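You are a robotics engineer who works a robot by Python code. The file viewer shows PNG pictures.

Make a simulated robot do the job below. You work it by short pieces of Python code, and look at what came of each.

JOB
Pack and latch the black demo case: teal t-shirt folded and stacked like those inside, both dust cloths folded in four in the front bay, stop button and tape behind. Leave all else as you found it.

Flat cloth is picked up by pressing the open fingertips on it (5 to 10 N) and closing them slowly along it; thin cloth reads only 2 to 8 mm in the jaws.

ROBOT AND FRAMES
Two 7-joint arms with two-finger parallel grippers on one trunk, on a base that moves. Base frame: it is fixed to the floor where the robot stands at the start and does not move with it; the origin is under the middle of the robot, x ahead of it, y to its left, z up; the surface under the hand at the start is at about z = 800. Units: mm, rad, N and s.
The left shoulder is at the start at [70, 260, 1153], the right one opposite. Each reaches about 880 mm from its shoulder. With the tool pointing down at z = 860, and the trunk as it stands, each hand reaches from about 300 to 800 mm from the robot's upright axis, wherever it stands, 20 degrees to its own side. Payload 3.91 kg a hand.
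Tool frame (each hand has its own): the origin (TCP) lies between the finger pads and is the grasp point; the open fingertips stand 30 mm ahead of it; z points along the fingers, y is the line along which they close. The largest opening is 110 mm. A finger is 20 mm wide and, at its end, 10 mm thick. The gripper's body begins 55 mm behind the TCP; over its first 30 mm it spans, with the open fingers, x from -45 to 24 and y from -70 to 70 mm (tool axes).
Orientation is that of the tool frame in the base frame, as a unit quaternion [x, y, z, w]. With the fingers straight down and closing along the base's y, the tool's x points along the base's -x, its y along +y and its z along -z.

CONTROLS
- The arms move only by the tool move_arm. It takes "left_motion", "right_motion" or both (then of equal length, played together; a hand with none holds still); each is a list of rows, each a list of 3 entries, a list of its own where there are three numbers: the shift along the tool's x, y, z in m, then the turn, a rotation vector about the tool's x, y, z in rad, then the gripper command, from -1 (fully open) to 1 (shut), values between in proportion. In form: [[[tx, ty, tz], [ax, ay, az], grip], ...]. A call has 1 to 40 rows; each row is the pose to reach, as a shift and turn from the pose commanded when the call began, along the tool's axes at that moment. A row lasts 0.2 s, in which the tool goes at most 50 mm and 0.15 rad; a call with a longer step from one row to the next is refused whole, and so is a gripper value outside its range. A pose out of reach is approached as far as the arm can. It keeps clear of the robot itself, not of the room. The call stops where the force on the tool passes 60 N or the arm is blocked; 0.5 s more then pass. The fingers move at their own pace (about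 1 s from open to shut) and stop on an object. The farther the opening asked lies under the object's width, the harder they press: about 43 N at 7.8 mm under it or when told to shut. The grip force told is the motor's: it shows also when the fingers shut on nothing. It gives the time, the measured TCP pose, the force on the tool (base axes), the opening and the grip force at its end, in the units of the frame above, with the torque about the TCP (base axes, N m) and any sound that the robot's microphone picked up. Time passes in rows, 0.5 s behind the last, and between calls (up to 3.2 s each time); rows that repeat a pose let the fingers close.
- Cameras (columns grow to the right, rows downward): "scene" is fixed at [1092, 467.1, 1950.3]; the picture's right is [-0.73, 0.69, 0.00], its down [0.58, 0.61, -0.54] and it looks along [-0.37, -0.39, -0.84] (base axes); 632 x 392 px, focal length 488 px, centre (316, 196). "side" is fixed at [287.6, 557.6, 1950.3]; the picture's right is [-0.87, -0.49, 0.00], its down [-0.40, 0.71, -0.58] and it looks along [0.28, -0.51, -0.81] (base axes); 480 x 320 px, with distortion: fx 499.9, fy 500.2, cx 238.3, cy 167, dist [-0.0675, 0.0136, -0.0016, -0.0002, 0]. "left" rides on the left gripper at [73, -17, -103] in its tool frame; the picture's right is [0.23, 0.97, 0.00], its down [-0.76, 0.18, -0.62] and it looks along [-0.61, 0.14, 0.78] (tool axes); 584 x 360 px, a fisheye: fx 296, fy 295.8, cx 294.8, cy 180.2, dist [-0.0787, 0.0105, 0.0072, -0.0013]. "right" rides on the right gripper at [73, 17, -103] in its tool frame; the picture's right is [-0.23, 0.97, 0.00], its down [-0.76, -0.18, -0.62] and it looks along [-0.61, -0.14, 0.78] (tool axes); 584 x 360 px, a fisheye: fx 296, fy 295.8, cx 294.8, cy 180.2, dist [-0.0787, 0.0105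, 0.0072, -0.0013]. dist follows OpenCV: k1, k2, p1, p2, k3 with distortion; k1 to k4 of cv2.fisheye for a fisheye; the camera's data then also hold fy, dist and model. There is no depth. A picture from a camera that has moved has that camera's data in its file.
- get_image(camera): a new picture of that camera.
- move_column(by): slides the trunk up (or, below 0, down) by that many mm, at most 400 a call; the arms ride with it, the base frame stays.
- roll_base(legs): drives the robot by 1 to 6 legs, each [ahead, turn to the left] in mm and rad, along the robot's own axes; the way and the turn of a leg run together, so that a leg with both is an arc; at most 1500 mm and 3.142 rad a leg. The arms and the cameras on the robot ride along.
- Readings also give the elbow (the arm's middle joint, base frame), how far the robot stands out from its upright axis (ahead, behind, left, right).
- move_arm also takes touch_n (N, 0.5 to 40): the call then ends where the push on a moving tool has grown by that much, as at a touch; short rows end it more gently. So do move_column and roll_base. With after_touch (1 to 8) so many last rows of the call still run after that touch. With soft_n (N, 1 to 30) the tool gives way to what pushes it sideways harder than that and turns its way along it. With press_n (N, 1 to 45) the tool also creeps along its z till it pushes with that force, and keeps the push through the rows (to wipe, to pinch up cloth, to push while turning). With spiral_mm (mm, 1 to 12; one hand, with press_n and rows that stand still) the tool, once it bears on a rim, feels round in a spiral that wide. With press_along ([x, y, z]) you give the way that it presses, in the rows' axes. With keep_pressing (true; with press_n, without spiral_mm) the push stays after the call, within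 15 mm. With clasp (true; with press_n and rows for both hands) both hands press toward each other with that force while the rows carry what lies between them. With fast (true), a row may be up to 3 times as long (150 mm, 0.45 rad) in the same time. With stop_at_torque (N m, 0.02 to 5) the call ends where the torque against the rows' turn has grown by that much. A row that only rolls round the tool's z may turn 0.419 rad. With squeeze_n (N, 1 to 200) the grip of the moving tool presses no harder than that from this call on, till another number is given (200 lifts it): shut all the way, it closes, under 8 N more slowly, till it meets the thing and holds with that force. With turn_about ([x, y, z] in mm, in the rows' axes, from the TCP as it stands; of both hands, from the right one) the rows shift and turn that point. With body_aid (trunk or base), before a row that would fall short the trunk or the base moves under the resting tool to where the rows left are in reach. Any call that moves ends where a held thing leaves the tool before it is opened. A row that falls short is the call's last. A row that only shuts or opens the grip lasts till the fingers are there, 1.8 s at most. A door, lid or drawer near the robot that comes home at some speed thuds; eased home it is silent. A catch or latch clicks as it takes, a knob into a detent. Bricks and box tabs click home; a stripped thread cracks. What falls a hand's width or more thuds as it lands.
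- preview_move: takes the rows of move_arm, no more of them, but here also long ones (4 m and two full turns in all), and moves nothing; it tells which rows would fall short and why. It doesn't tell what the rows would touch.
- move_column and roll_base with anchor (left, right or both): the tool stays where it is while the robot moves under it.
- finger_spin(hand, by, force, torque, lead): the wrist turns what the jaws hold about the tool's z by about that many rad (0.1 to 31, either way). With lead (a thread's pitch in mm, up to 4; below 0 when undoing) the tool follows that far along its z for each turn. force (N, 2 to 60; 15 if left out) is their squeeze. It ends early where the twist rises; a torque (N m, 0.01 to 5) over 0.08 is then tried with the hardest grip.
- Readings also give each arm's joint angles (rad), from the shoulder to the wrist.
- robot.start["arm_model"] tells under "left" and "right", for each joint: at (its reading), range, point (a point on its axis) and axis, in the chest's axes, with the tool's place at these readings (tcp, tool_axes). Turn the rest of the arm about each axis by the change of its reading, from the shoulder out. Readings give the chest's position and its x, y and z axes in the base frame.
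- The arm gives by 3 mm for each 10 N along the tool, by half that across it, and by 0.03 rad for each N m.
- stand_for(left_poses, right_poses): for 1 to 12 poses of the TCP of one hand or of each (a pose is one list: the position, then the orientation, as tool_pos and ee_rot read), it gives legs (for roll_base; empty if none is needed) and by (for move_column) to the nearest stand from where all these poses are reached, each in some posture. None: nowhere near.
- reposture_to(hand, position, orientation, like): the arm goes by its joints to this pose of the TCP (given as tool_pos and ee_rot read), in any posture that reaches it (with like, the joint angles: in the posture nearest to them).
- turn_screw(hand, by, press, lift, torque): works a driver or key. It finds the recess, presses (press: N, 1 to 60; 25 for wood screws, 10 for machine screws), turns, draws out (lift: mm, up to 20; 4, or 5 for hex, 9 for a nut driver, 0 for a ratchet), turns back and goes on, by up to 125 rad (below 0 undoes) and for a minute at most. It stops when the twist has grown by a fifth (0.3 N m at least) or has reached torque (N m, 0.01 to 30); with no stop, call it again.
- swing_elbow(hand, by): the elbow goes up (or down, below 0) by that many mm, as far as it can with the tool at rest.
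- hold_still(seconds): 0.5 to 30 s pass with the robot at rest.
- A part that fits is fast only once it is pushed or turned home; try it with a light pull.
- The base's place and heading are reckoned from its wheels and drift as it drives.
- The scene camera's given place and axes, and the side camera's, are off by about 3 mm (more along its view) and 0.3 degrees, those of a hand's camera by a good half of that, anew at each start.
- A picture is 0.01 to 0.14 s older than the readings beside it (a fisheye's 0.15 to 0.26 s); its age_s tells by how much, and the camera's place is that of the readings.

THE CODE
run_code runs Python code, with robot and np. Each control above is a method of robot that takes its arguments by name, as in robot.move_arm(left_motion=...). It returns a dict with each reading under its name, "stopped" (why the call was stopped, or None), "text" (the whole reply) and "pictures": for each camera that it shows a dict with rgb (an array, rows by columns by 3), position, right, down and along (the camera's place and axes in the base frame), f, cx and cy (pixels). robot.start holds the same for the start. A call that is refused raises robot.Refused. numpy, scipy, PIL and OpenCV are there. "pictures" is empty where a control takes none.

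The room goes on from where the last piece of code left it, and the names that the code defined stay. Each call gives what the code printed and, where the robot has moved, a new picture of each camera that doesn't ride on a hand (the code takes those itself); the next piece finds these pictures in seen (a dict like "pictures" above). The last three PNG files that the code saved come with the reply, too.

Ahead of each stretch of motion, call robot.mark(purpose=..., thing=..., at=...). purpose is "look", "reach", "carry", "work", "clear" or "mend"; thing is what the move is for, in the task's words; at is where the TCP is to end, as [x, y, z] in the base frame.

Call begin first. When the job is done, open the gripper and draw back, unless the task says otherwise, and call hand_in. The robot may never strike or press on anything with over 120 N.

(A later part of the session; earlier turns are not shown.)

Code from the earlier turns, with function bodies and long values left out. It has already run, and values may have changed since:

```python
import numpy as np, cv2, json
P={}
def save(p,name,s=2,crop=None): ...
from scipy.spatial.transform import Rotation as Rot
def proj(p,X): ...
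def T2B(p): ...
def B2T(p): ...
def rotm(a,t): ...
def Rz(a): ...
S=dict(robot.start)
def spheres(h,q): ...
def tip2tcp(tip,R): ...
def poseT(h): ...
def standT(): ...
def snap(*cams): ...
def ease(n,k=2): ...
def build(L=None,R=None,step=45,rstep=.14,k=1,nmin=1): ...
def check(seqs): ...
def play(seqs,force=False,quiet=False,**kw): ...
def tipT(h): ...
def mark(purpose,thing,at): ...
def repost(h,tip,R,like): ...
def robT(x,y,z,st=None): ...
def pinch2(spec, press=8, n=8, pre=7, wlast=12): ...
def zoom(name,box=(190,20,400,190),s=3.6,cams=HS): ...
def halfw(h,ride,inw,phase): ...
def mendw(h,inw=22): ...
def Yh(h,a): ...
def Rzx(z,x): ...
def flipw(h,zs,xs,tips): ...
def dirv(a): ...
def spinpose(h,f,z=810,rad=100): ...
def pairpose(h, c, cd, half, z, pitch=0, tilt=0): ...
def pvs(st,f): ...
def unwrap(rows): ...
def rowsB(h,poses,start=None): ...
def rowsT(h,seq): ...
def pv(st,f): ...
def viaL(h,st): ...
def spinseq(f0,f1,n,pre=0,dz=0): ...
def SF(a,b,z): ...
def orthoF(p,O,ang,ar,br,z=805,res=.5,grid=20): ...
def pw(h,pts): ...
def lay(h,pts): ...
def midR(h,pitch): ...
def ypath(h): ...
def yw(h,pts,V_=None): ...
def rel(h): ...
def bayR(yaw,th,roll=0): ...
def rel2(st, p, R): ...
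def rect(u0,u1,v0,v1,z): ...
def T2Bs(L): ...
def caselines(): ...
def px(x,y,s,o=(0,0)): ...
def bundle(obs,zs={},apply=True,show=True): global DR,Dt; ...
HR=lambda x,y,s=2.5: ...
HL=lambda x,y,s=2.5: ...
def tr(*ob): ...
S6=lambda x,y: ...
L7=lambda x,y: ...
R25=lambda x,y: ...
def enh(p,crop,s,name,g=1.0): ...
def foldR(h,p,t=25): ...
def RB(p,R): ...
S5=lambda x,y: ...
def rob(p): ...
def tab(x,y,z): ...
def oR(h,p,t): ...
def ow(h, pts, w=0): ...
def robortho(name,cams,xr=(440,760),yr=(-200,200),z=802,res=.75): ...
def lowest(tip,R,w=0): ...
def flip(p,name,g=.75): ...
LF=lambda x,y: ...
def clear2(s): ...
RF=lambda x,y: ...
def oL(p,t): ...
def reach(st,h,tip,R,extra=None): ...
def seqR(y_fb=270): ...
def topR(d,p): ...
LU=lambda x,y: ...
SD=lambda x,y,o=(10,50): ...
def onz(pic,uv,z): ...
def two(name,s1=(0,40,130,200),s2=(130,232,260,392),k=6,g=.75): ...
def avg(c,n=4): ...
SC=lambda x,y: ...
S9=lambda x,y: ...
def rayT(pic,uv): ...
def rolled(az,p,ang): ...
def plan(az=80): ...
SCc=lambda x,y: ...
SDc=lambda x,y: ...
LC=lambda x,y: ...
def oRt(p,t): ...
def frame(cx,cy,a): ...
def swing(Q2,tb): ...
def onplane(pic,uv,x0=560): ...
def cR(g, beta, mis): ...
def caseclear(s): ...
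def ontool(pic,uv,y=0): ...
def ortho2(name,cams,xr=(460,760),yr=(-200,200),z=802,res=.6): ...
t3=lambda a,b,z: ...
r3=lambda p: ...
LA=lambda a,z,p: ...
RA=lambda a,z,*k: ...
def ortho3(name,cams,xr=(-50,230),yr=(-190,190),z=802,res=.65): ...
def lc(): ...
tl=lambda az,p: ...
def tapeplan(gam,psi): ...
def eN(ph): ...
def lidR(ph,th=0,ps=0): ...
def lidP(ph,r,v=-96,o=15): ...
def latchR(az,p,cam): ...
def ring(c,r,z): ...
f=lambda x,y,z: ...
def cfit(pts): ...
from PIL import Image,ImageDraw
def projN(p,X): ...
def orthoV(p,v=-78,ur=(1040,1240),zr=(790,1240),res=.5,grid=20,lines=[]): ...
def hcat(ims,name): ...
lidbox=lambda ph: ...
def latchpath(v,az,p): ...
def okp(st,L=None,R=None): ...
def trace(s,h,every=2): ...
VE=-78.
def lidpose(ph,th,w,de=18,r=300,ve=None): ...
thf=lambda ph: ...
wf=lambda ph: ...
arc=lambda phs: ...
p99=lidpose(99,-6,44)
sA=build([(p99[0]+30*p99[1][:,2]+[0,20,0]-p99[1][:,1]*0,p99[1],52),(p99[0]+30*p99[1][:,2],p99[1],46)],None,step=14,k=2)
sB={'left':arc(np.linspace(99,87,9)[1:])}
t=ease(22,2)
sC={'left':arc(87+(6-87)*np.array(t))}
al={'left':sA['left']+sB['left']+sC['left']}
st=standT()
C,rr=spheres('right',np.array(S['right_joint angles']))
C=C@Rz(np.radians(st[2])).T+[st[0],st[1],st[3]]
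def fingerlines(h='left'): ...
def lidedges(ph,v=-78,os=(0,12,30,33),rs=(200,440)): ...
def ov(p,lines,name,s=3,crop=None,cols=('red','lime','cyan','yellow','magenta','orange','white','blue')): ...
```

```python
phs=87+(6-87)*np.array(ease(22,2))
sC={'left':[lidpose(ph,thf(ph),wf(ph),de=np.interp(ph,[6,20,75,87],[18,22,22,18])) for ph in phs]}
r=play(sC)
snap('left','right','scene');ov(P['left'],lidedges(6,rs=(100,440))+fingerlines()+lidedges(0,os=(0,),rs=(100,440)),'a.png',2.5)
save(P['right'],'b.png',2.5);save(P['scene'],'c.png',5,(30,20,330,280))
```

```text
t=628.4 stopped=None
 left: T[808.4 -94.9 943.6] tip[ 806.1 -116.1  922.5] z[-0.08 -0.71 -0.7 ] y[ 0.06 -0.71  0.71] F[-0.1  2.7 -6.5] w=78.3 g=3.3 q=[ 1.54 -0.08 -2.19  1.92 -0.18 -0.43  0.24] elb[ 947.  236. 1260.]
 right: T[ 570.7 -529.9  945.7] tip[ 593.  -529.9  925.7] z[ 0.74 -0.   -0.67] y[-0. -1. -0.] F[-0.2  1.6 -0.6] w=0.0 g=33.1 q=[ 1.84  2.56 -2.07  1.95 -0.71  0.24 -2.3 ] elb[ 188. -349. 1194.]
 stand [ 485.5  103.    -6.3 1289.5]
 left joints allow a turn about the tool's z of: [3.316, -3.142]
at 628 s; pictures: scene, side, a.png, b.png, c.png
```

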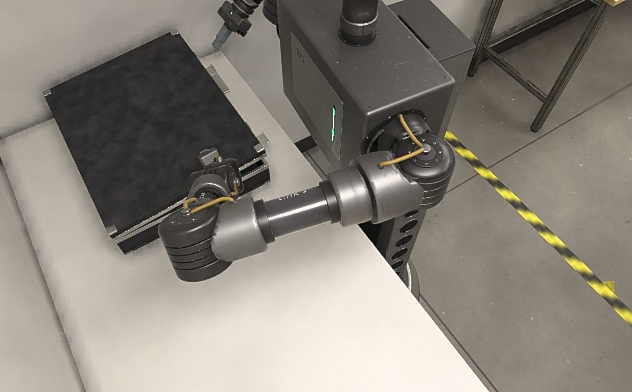

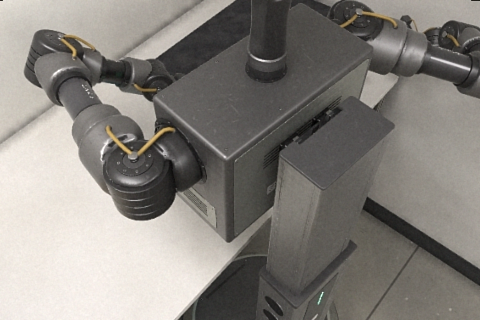

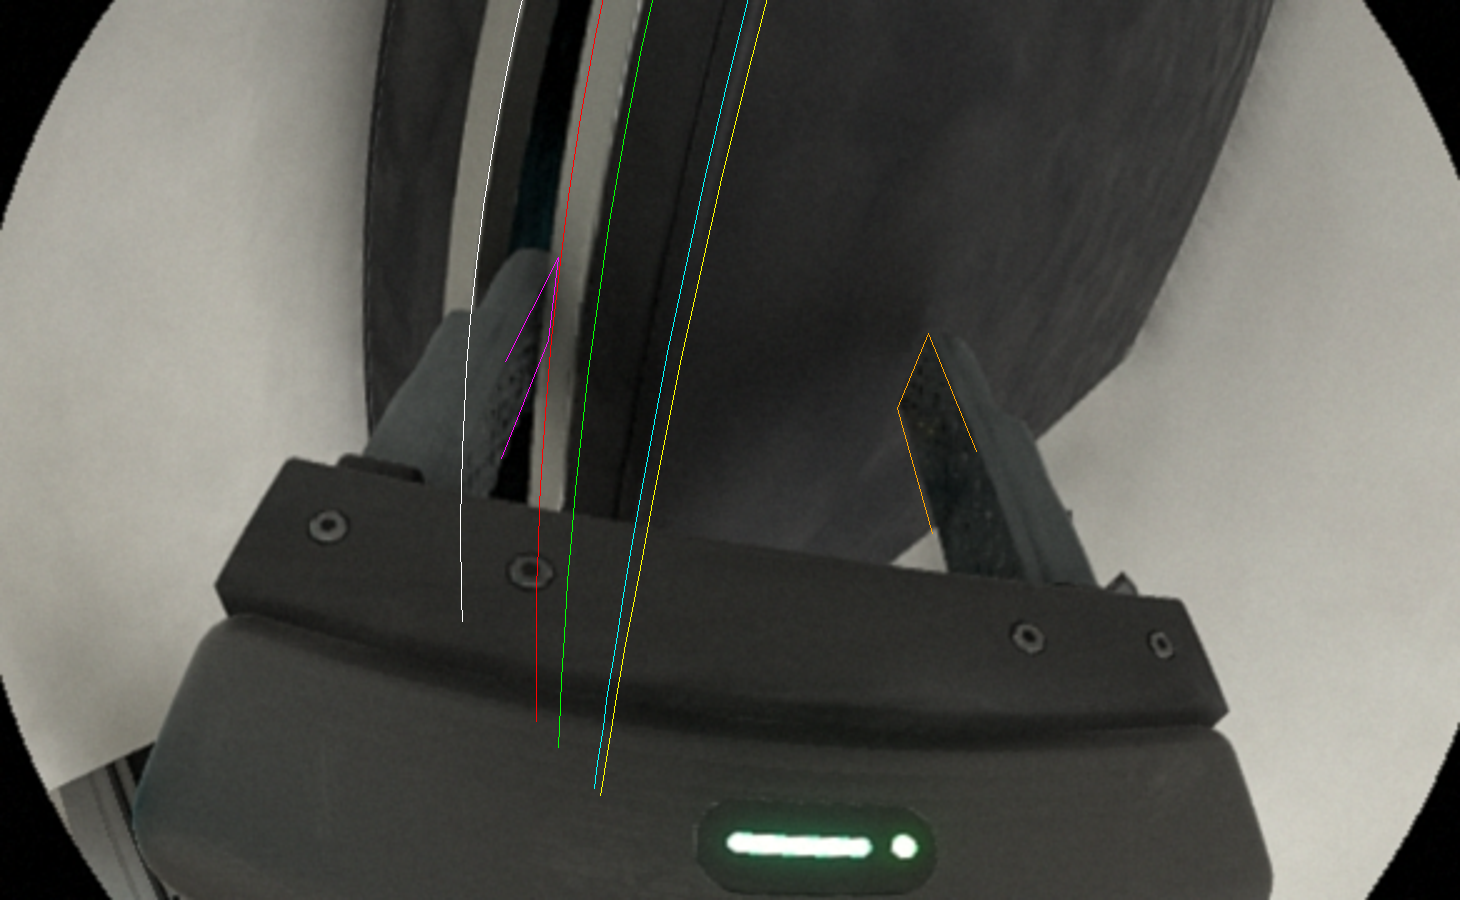

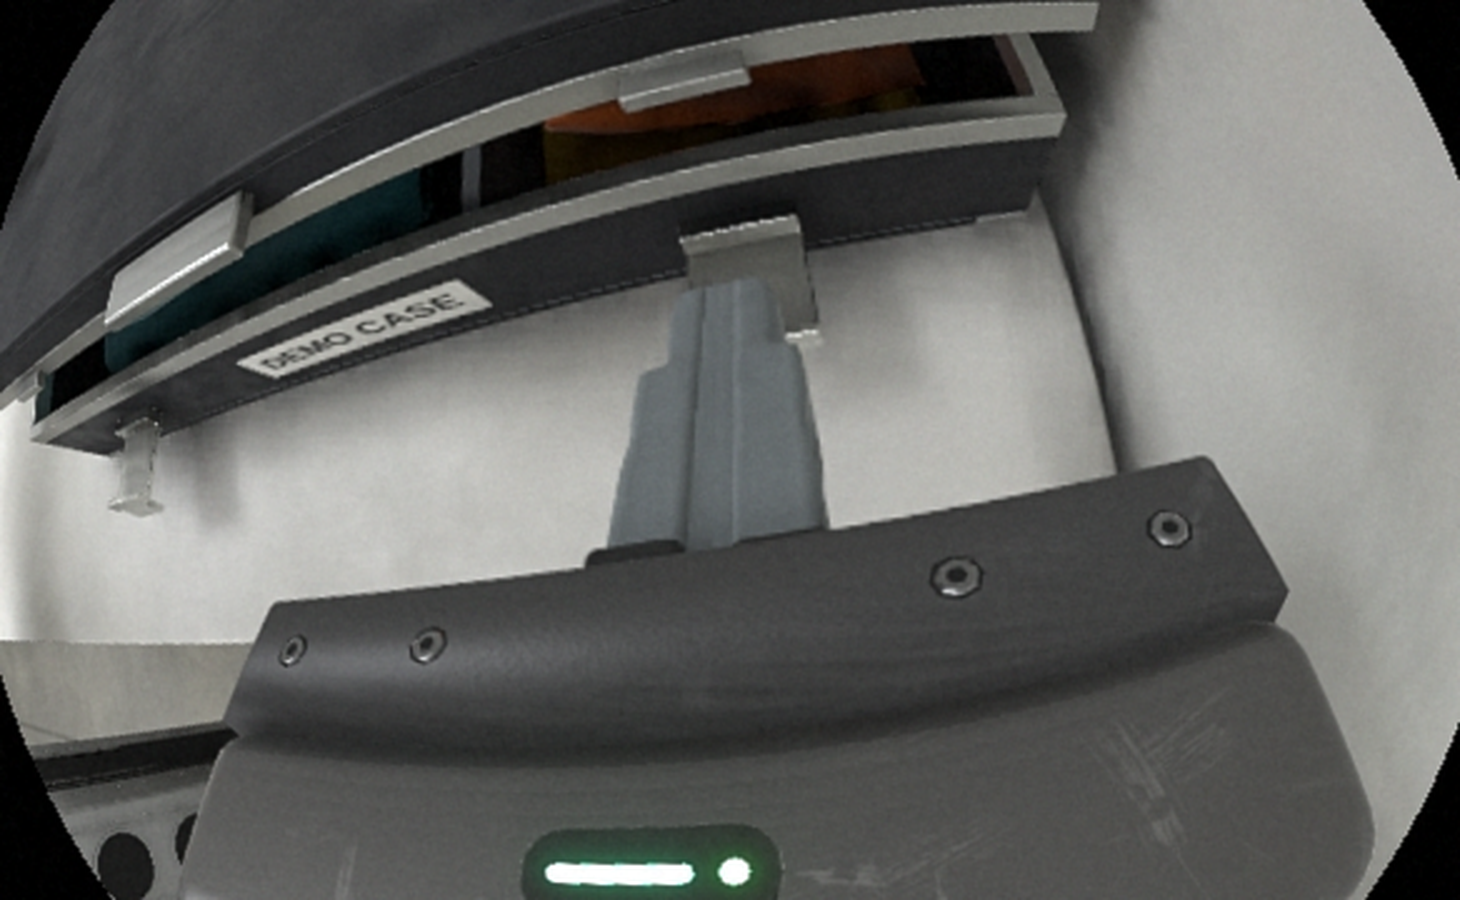

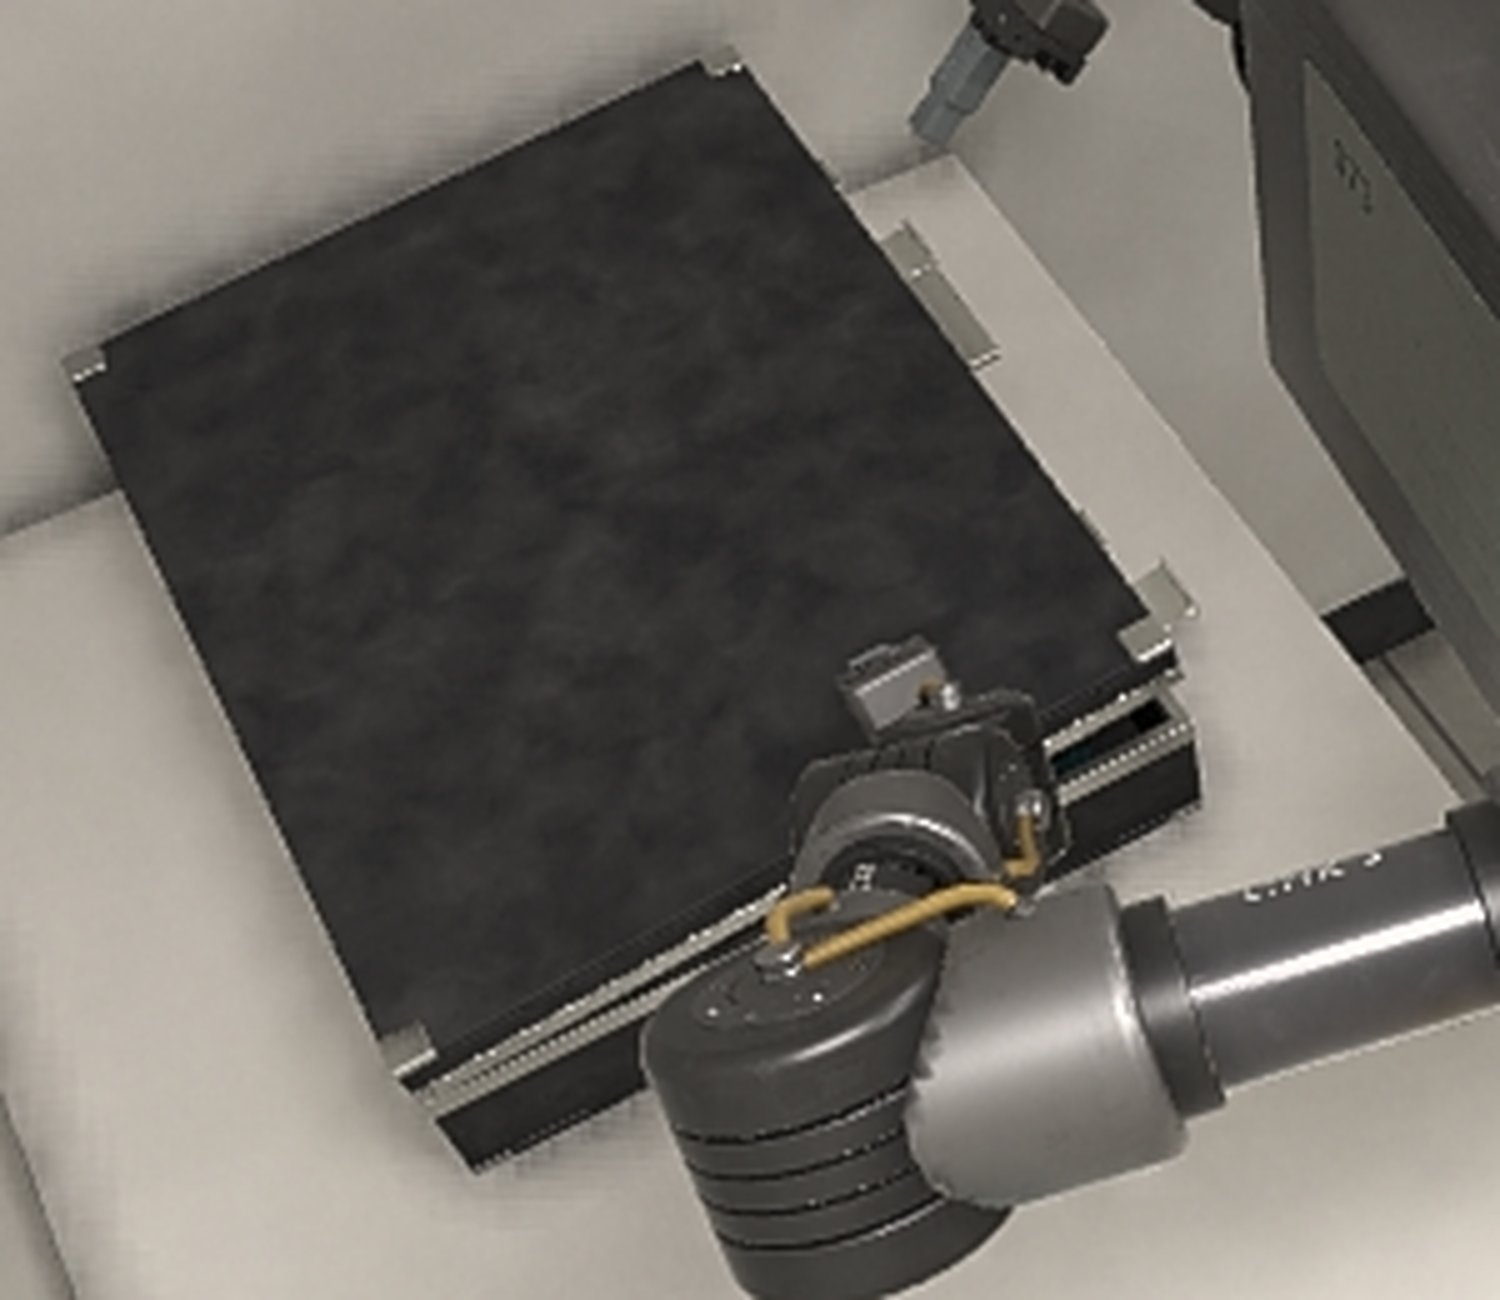

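```python
p,R=poseT('left');y=R[:,1]*np.sign(R[2,1]);z=R[:,2]
seq=[(p-y*a+z*b,R,78) for a,b in[(3,1),(6.5,2),(9.5,2.3),(12,2.3),(14,2.3),(16,2.3),(18,2.3),(20,2),(22,0),(23,-4)]]
r=play({'left':seq})
snap('left','right','scene');ov(P['left'],lidedges(0,rs=(100,440))+fingerlines(),'a.png',2.5)
save(P['right'],'b.png',2.5);save(P['scene'],'c.png',5,(30,20,330,280))
```

```text
t=631.1 stopped=None
 left: T[806.8 -77.9 932.8] tip[804.5 -99.3 911.8] z[-0.08 -0.71 -0.7 ] y[ 0.07 -0.7   0.71] F[ 0.4 -1.5 -0.4] w=77.5 g=0.1 q=[ 1.51 -0.04 -2.21  1.95 -0.14 -0.45  0.18] elb[ 951.  254. 1247.]
 right: T[ 570.7 -531.   944.9] tip[ 593.1 -531.1  924.9] z[ 0.74 -0.   -0.67] y[-0. -1. -0.] F[-0.2  1.3 -1.1] w=0.0 g=32.9 q=[ 1.84  2.56 -2.07  1.95 -0.71  0.23 -2.3 ] elb[ 189. -349. 1194.]
 stand [ 485.1  101.4   -6.3 1289.4]
 left joints allow a turn about the tool's z of: [3.316, -3.142]
 heard: thud
at 631 s; pictures: scene, side, a.png, b.png, c.png
```

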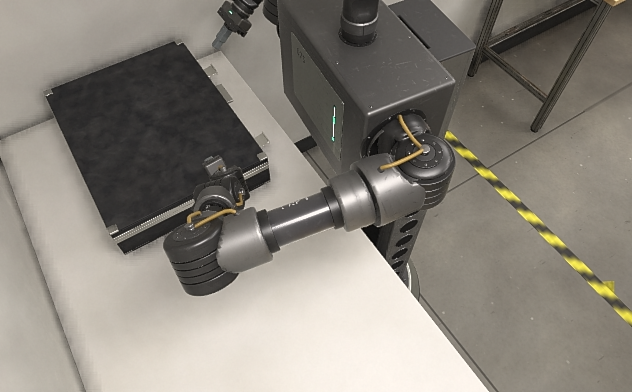

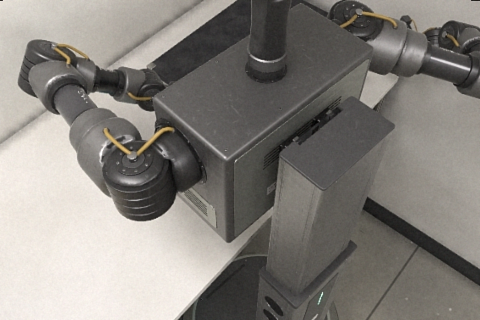

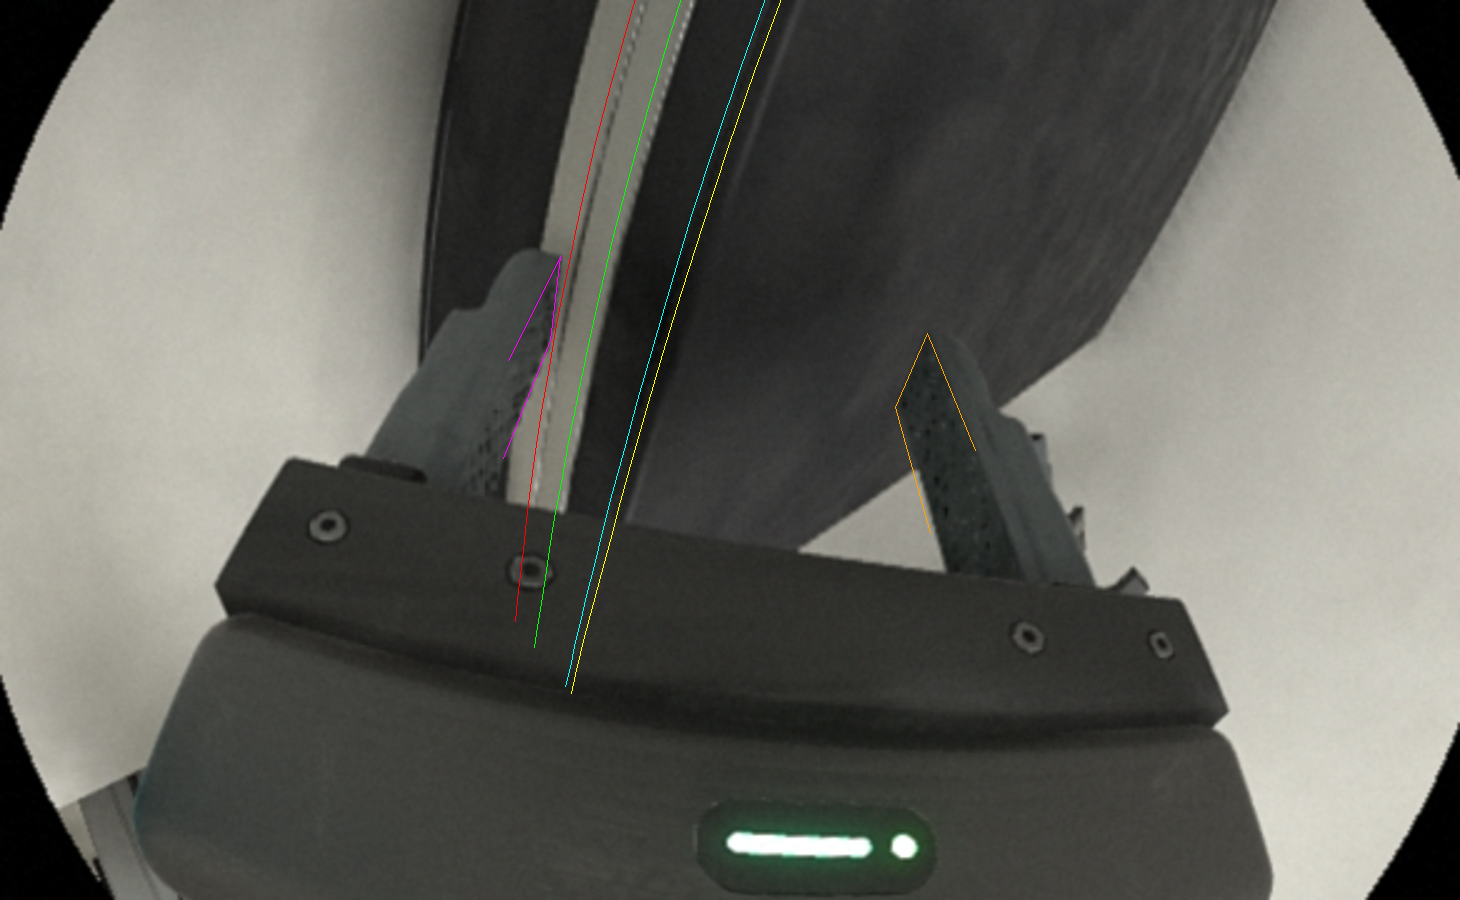

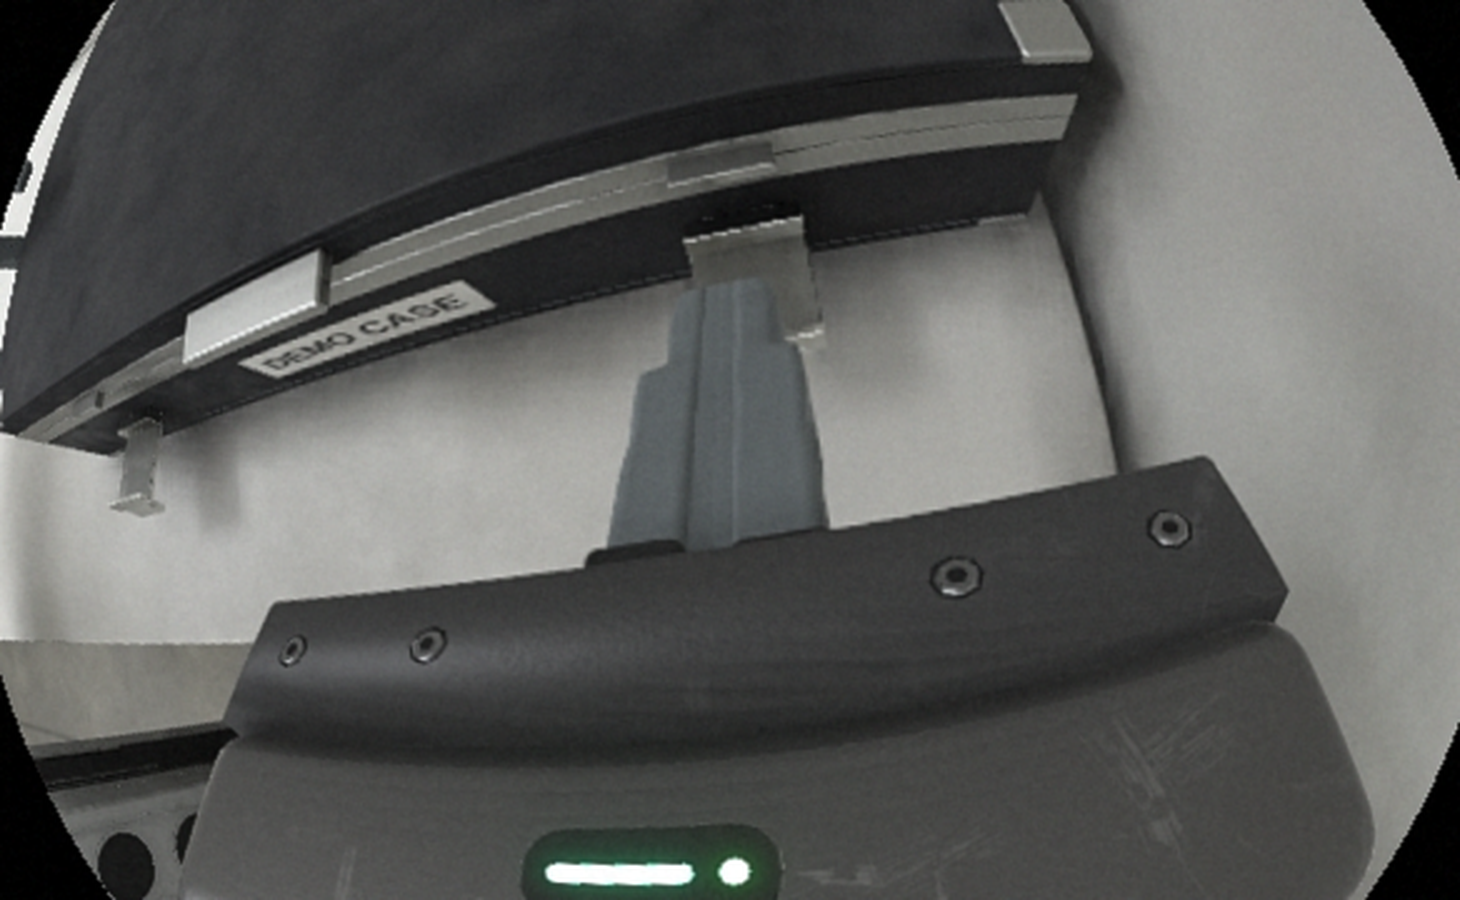

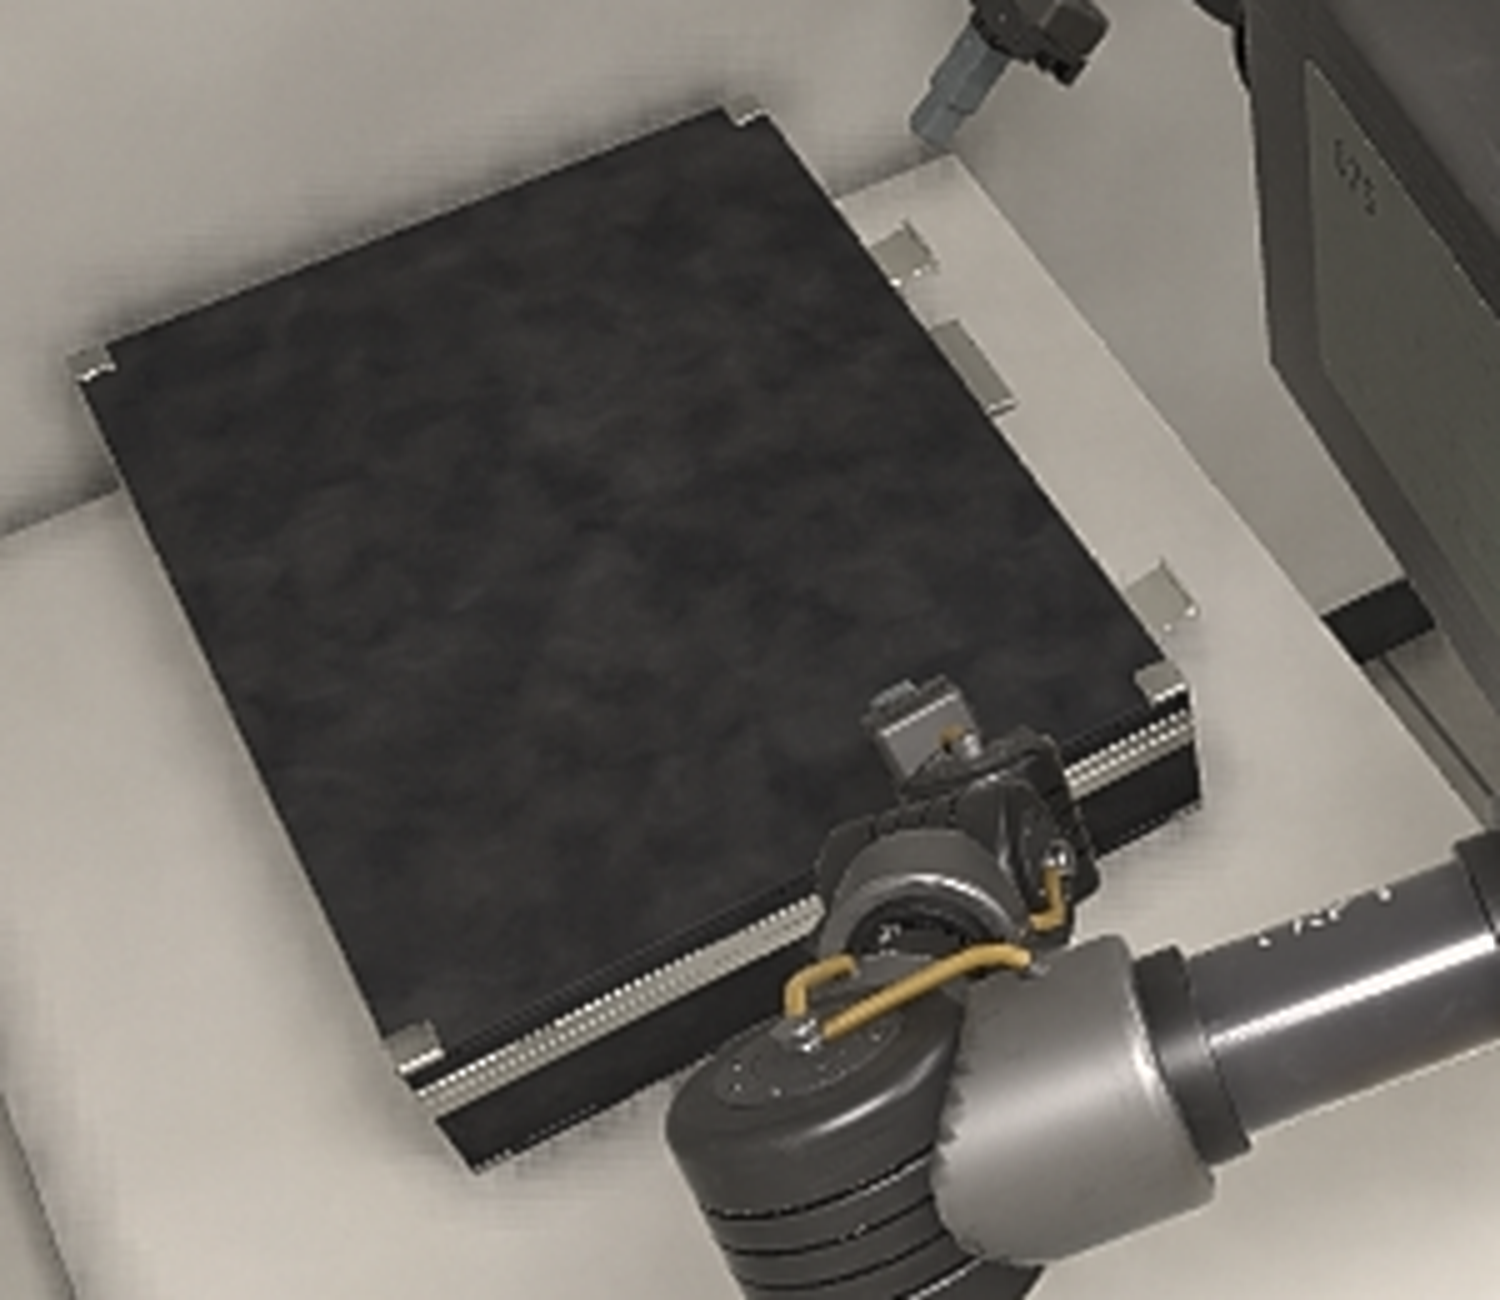

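```python
LID=False
PR_shut=P['right'];PL_shut=P['left'];PS_shut=P['scene']
def campose(h,tip,R):
    p0,R0_=poseT(h);c=P[h];t=tip2tcp(np.array(tip,float),R);M=R@R0_.T
    return lambda X:proj(c,T2B(M.T@(np.array(X,float)-t)+p0))
pl,Rl=poseT('left')
for tip,R in [((770,0,985),Rl),((740,10,985),Rl),((740,10,985),Rz(np.radians(-20))@Rl),((760,0,975),Rl@rotm([0,0,1],np.radians(-40))),((760,0,975),Rl@rotm([0,0,1],np.radians(40))),((740,10,975),tl(-110,50)),((720,30,975),tl(-100,50))]:
    f=campose('left',tip,R)
    s=build([(pl-35*Rl[:,2]+[0,0,4],Rl,70),(tip,R,30)],None,step=40,k=2)
    print(tip,[np.round(f(X)) for X in((635,-191,850),(635,-527,850))],len(s['left']),check(s)[:90])
```

```text
(770, 0, 985) [array([296., 125.]), array([395., 100.])] 6 every row is in reach
(740, 10, 985) [array([307., 107.]), array([402.,  89.])] 6 every row is in reach
(740, 10, 985) [array([336.,  60.]), array([435.,  21.])] 6 every row is in reach
(760, 0, 975) [array([247., 111.]), array([327., 139.])] 9 every row is in reach
(760, 0, 975) [array([356., 102.]), array([430.,  23.])] 9 every row is in reach
(740, 10, 975) [array([326.,  12.]), array([282., -89.])] 17 every row is in reach
(720, 30, 975) [array([338.,  12.]), array([318., -85.])] 17 every row is in reach
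at 631 s; pictures: scene, side
```

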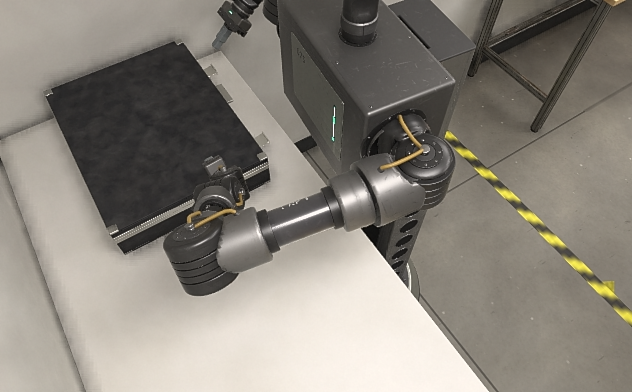

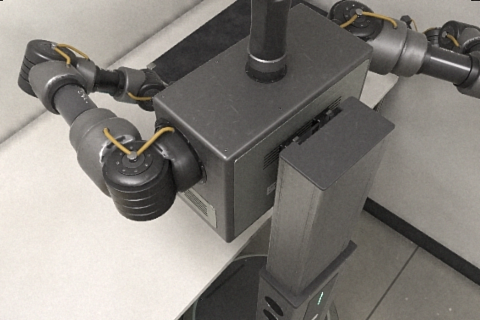

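```python
def latchtip(al,p=55,az=0,v=-527,de=None,piv=(655,850)):
    a=np.radians(al);R=tl(az,p)
    Q=np.array([piv[0]-42*np.cos(a)-10*np.sin(a),v,piv[1]+42*np.sin(a)-10*np.cos(a)])
    de=np.interp(al,[0,60,90],[14,10,9]) if de is None else de
    return Q+de*R[:,2]-10*R[:,0]
for p in(50,55,60):
    R=tl(0,p);print(p,R[:,0].round(2),[latchtip(a,p).round() for a in(0,45,90)])
    Rw=[((583,-528,870),R,0),((588,-527,836),R,0),(latchtip(0,p)-[2,0,4],R,0)]+[(latchtip(a,p),R,0) for a in range(0,91,15)]
    s=build(None,Rw,step=15);print(len(s['right']),check(s),clear2(s));trace(s,'right',30)
```

```text
50 [ 0.64 -0.    0.77] [array([ 617., -527.,  823.]), array([ 620., -527.,  858.]), array([ 645., -527.,  879.])]
17 every row is in reach {'arms': 418, 'lid': 10000, 'wallR': 39, 'wallB': 279, 'ik': 0}
0 [ 568. -531.  939.] 0 [ 1.79  2.54 -2.13  1.94 -0.61  0.25 -2.3 ] 10 51.0 [ 502. -566.  986.] elb [ 215. -356. 1182.]
16 [ 622. -527.  898.] 0 [ 1.95  2.46 -2.3   1.89 -0.53  0.16 -2.32] 10 55.0 [ 555. -562.  942.] elb [ 246. -377. 1141.]
55 [ 0.57 -0.    0.82] [array([ 619., -527.,  824.]), array([ 622., -527.,  858.]), array([ 647., -527.,  879.])]
17 every row is in reach {'arms': 418, 'lid': 10000, 'wallR': 39, 'wallB': 279, 'ik': 0}
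0 [ 568. -531.  939.] 0 [ 1.79  2.54 -2.13  1.94 -0.59  0.26 -2.3 ] 10 51.0 [ 501. -566.  985.] elb [ 214. -356. 1183.]
16 [ 622. -527.  896.] 0 [ 1.94  2.47 -2.36  1.85 -0.41  0.25 -2.35] 10 55.0 [ 551. -562.  934.] elb [ 243. -372. 1142.]
60 [ 0.5  -0.    0.87] [array([ 620., -527.,  824.]), array([ 623., -527.,  858.]), array([ 648., -527.,  879.])]
18 every row is in reach {'arms': 415, 'lid': 10000, 'wallR': 39, 'wallB': 279, 'ik': 0}
0 [ 568. -531.  940.] 0 [ 1.78  2.54 -2.13  1.94 -0.58  0.27 -2.3 ] 10 51.0 [ 501. -566.  986.] elb [ 214. -356. 1185.]
17 [ 622. -527.  894.] 0 [ 1.96  2.48 -2.41  1.81 -0.33  0.34 -2.37] 10 55.0 [ 547. -562.  926.] elb [ 241. -365. 1135.]
at 631 s; pictures: scene, side
```

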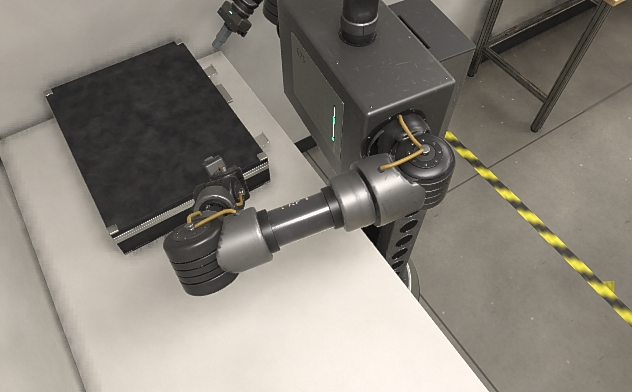

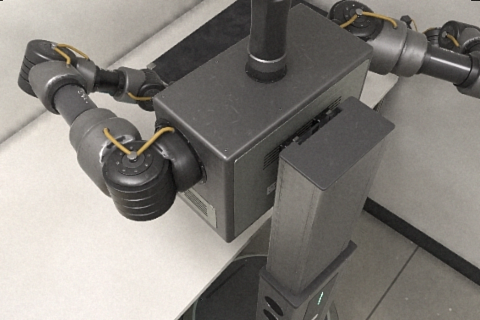

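```python
RL=tl(0,55)
tpl=tipT('left')
s=build([(tpl-35*Rl[:,2]+[0,0,4],Rl,78),((780,5,990),Rl,78)],[((586,-528,880),tl(0,53),0),((587,-527,838),RL,0)],step=28,k=2)
mark('reach','right latch',tip2tcp(latchtip(0)-[2,0,4],RL))
r=play(s)
snap('left','right','scene');PR_2=P['right']
save(P['left'],'a.png',2.5)
ov(P['right'],[[(613,-507,860),(613,-547,860),(613,-547,840),(613,-507,840),(613,-507,860)],[(613,-507,850),(655,-507,850),(655,-547,850),(613,-547,850)],[(664,v,879) for v in range(-640,-70,20)],[(613,-171,860),(613,-211,860),(613,-211,840),(613,-171,840),(613,-171,860)]],'b.png',3)
save(P['right'],'c.png',8,(220,0,380,140))
```

```text
t=633.0 stopped=None
 left: T[ 781.9   26.4 1010.8] tip[779.6   5.2 989.8] z[-0.08 -0.71 -0.7 ] y[ 0.07 -0.7   0.71] F[ 0.1 -1.1 -0.4] w=77.5 g=0.1 q=[ 1.7   0.19 -2.23  2.38 -0.16 -0.57  0.22] elb[ 964.  339. 1317.]
 right: T[ 562.  -526.6  856. ] tip[ 586.5 -526.5  838.7] z[ 0.82  0.   -0.58] y[ 0.01 -1.    0.  ] F[-0.2  1.8 -1. ] w=0.0 g=32.6 q=[ 1.94  2.53 -2.41  1.7  -0.43  0.41 -2.5 ] elb[ 204. -354. 1158.]
 stand [ 485.2  102.4   -6.3 1287.9]
 left joints allow a turn about the tool's z of: [3.142, -2.793]
 right joints allow a turn about the tool's z of: [5.411, -0.524]
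at 633 s; pictures: scene, side, a.png, b.png, c.png
```

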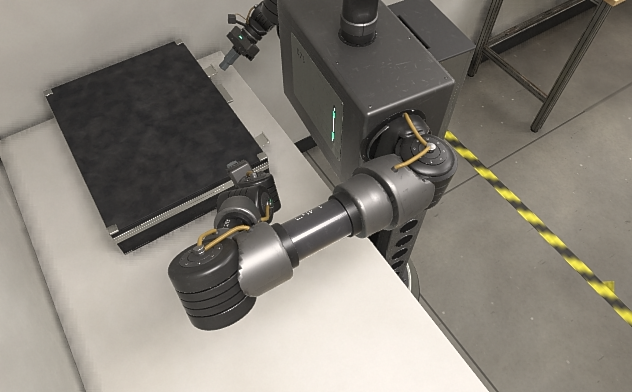

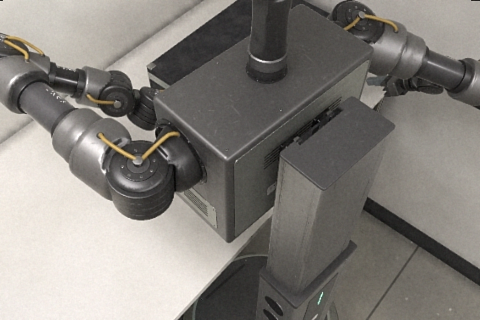

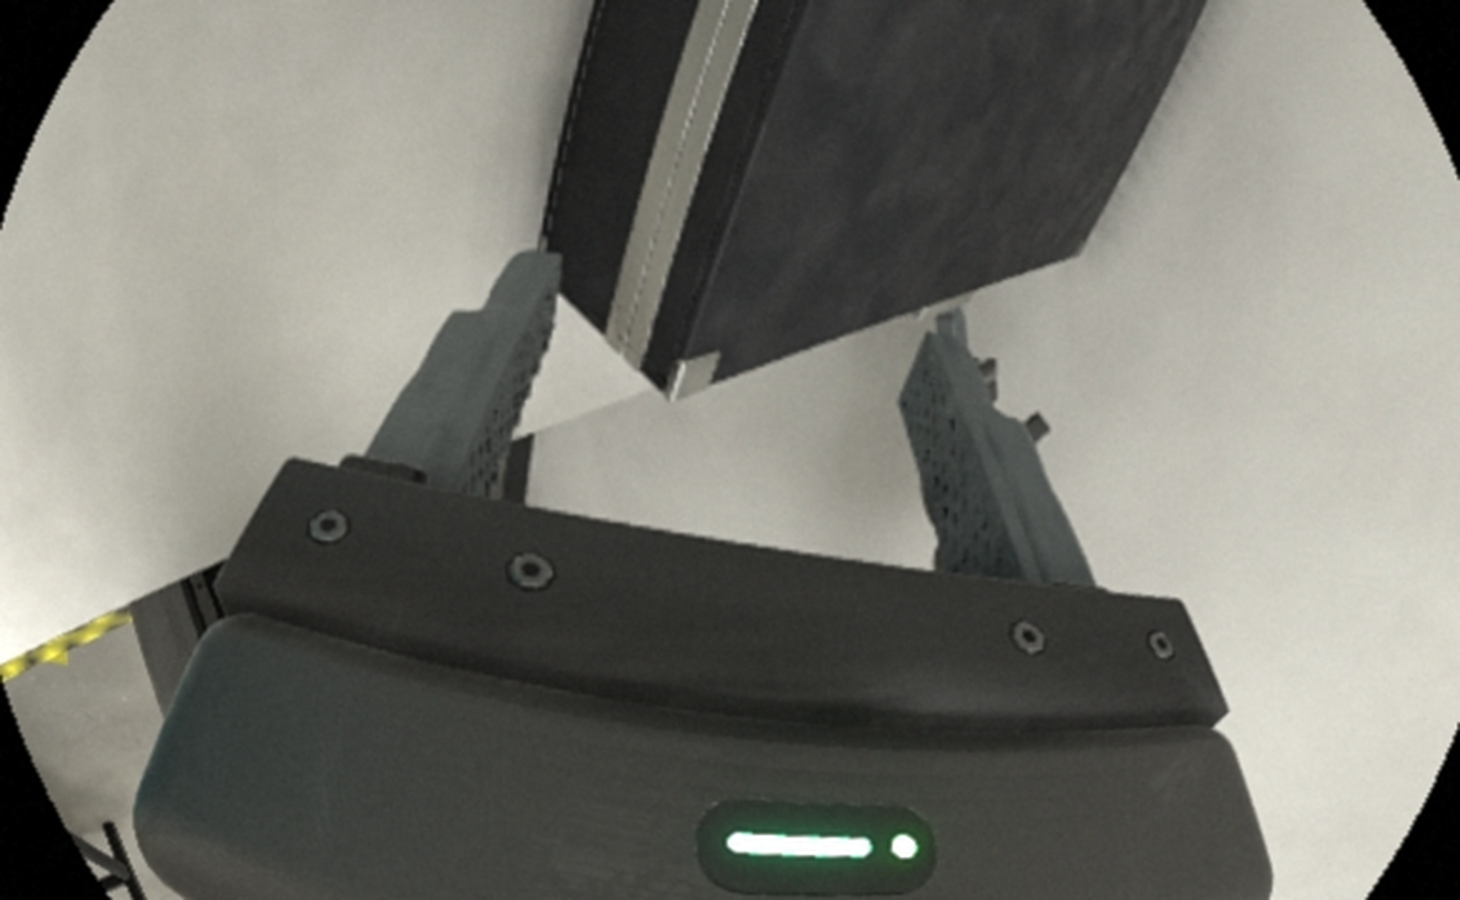

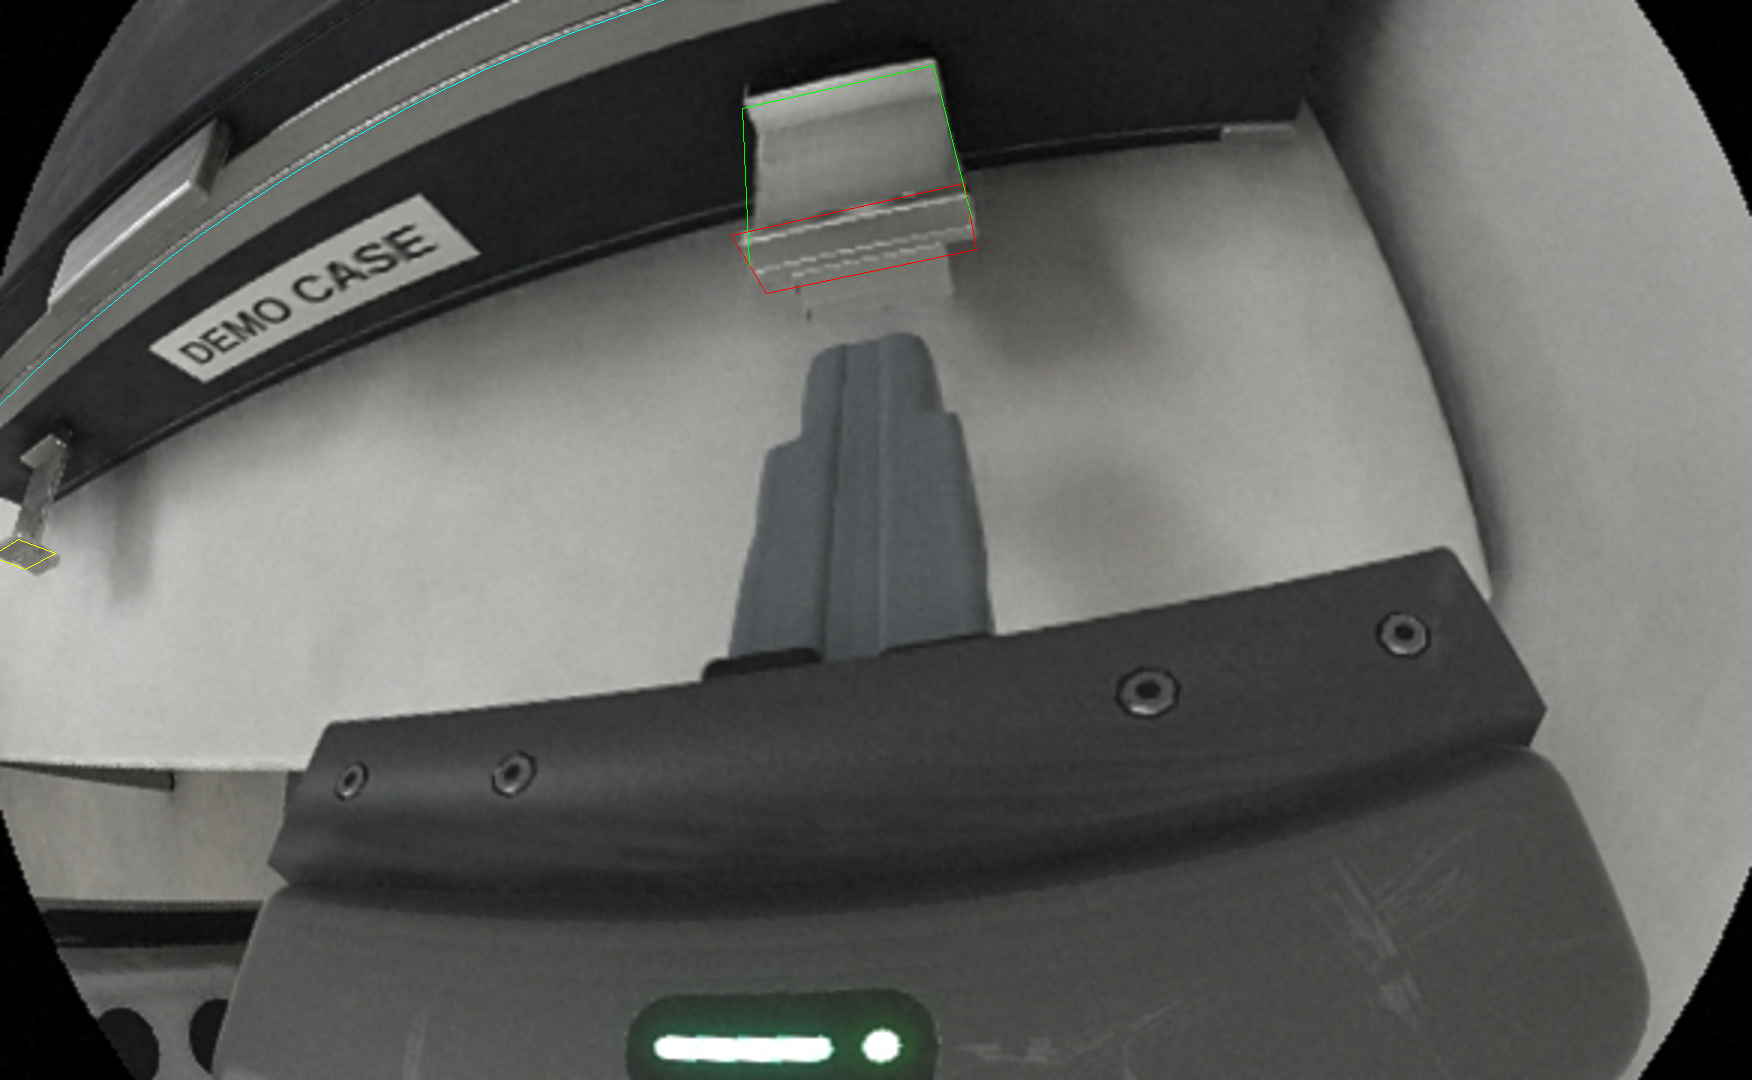

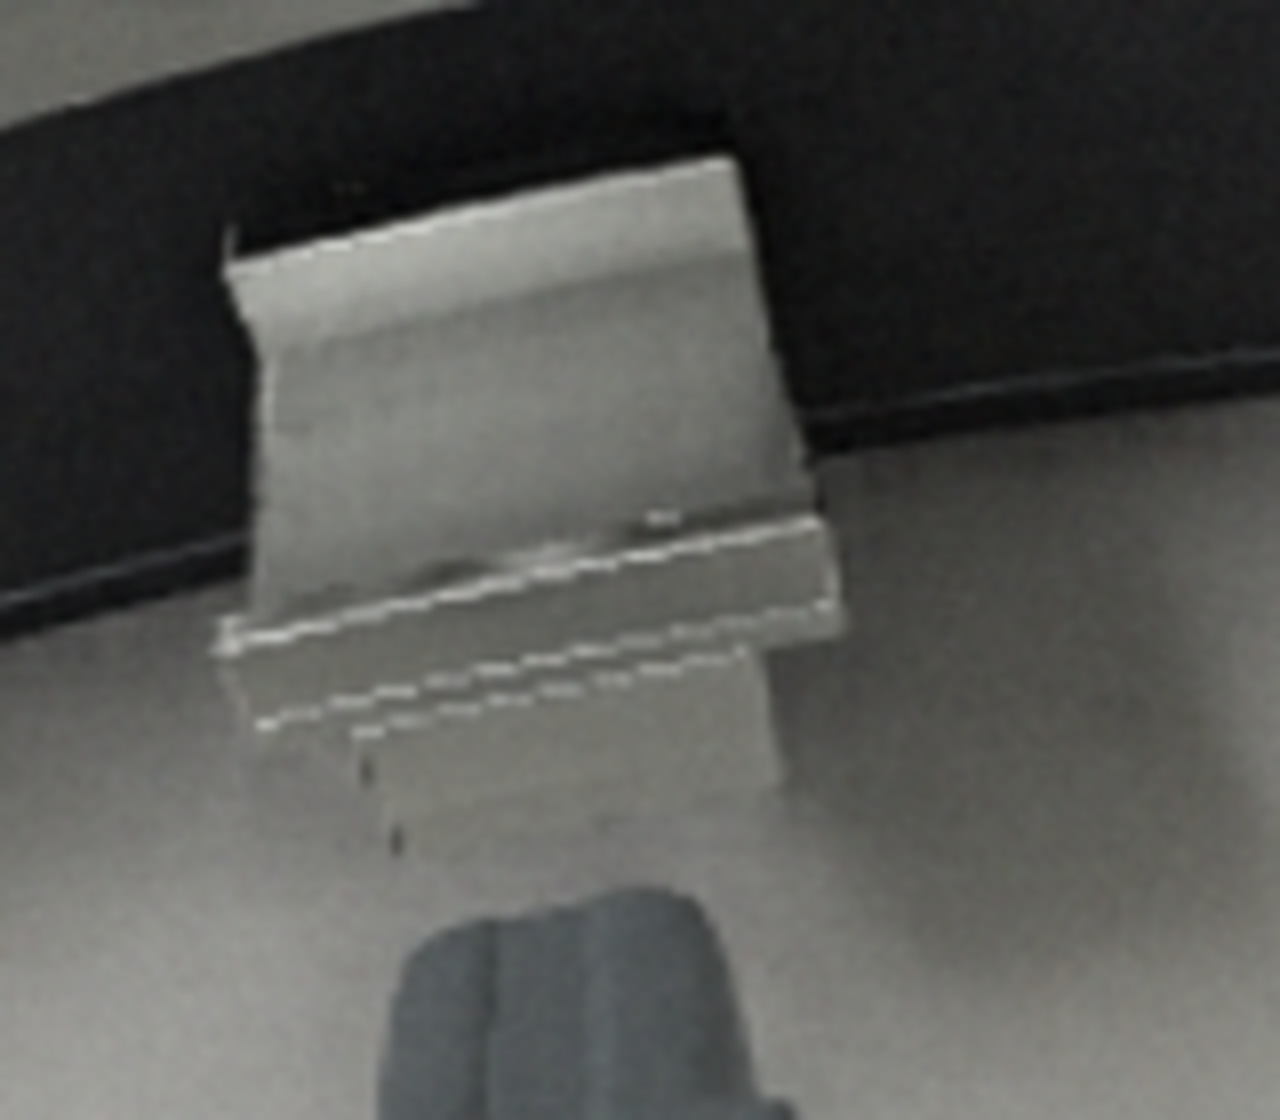

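```python
PR_2=avg('right',6) or P['right']
PR_2=P['right']
def cropim(p,crop,s,g=None):
    a=np.asarray(p['rgb']).astype(float)[crop[1]:crop[3],crop[0]:crop[2]]
    if g:a=np.clip((a-g[0])/(g[1]-g[0]),0,1)*255
    return Image.fromarray(a.astype(np.uint8)).resize(((crop[2]-crop[0])*s,(crop[3]-crop[1])*s),Image.BICUBIC)
hcat([cropim(PR_shut,(260,45,350,150),9,(20,200)),cropim(PR_shut,(25,145,85,215),14,(20,220))],'a.png')
hcat([cropim(PR_2,(235,5,335,120),9,(60,190)),cropim(PR_2,(0,130,50,200),16,(20,200))],'b.png')
print(B2T(PR_2['position']),B2T(PR_shut['position']))
```

```text
[ 520.34113796 -543.43642208  974.7       ] [ 542.84172262 -547.9953353  1067.7       ]
at 633 s; pictures: a.png, b.png
```

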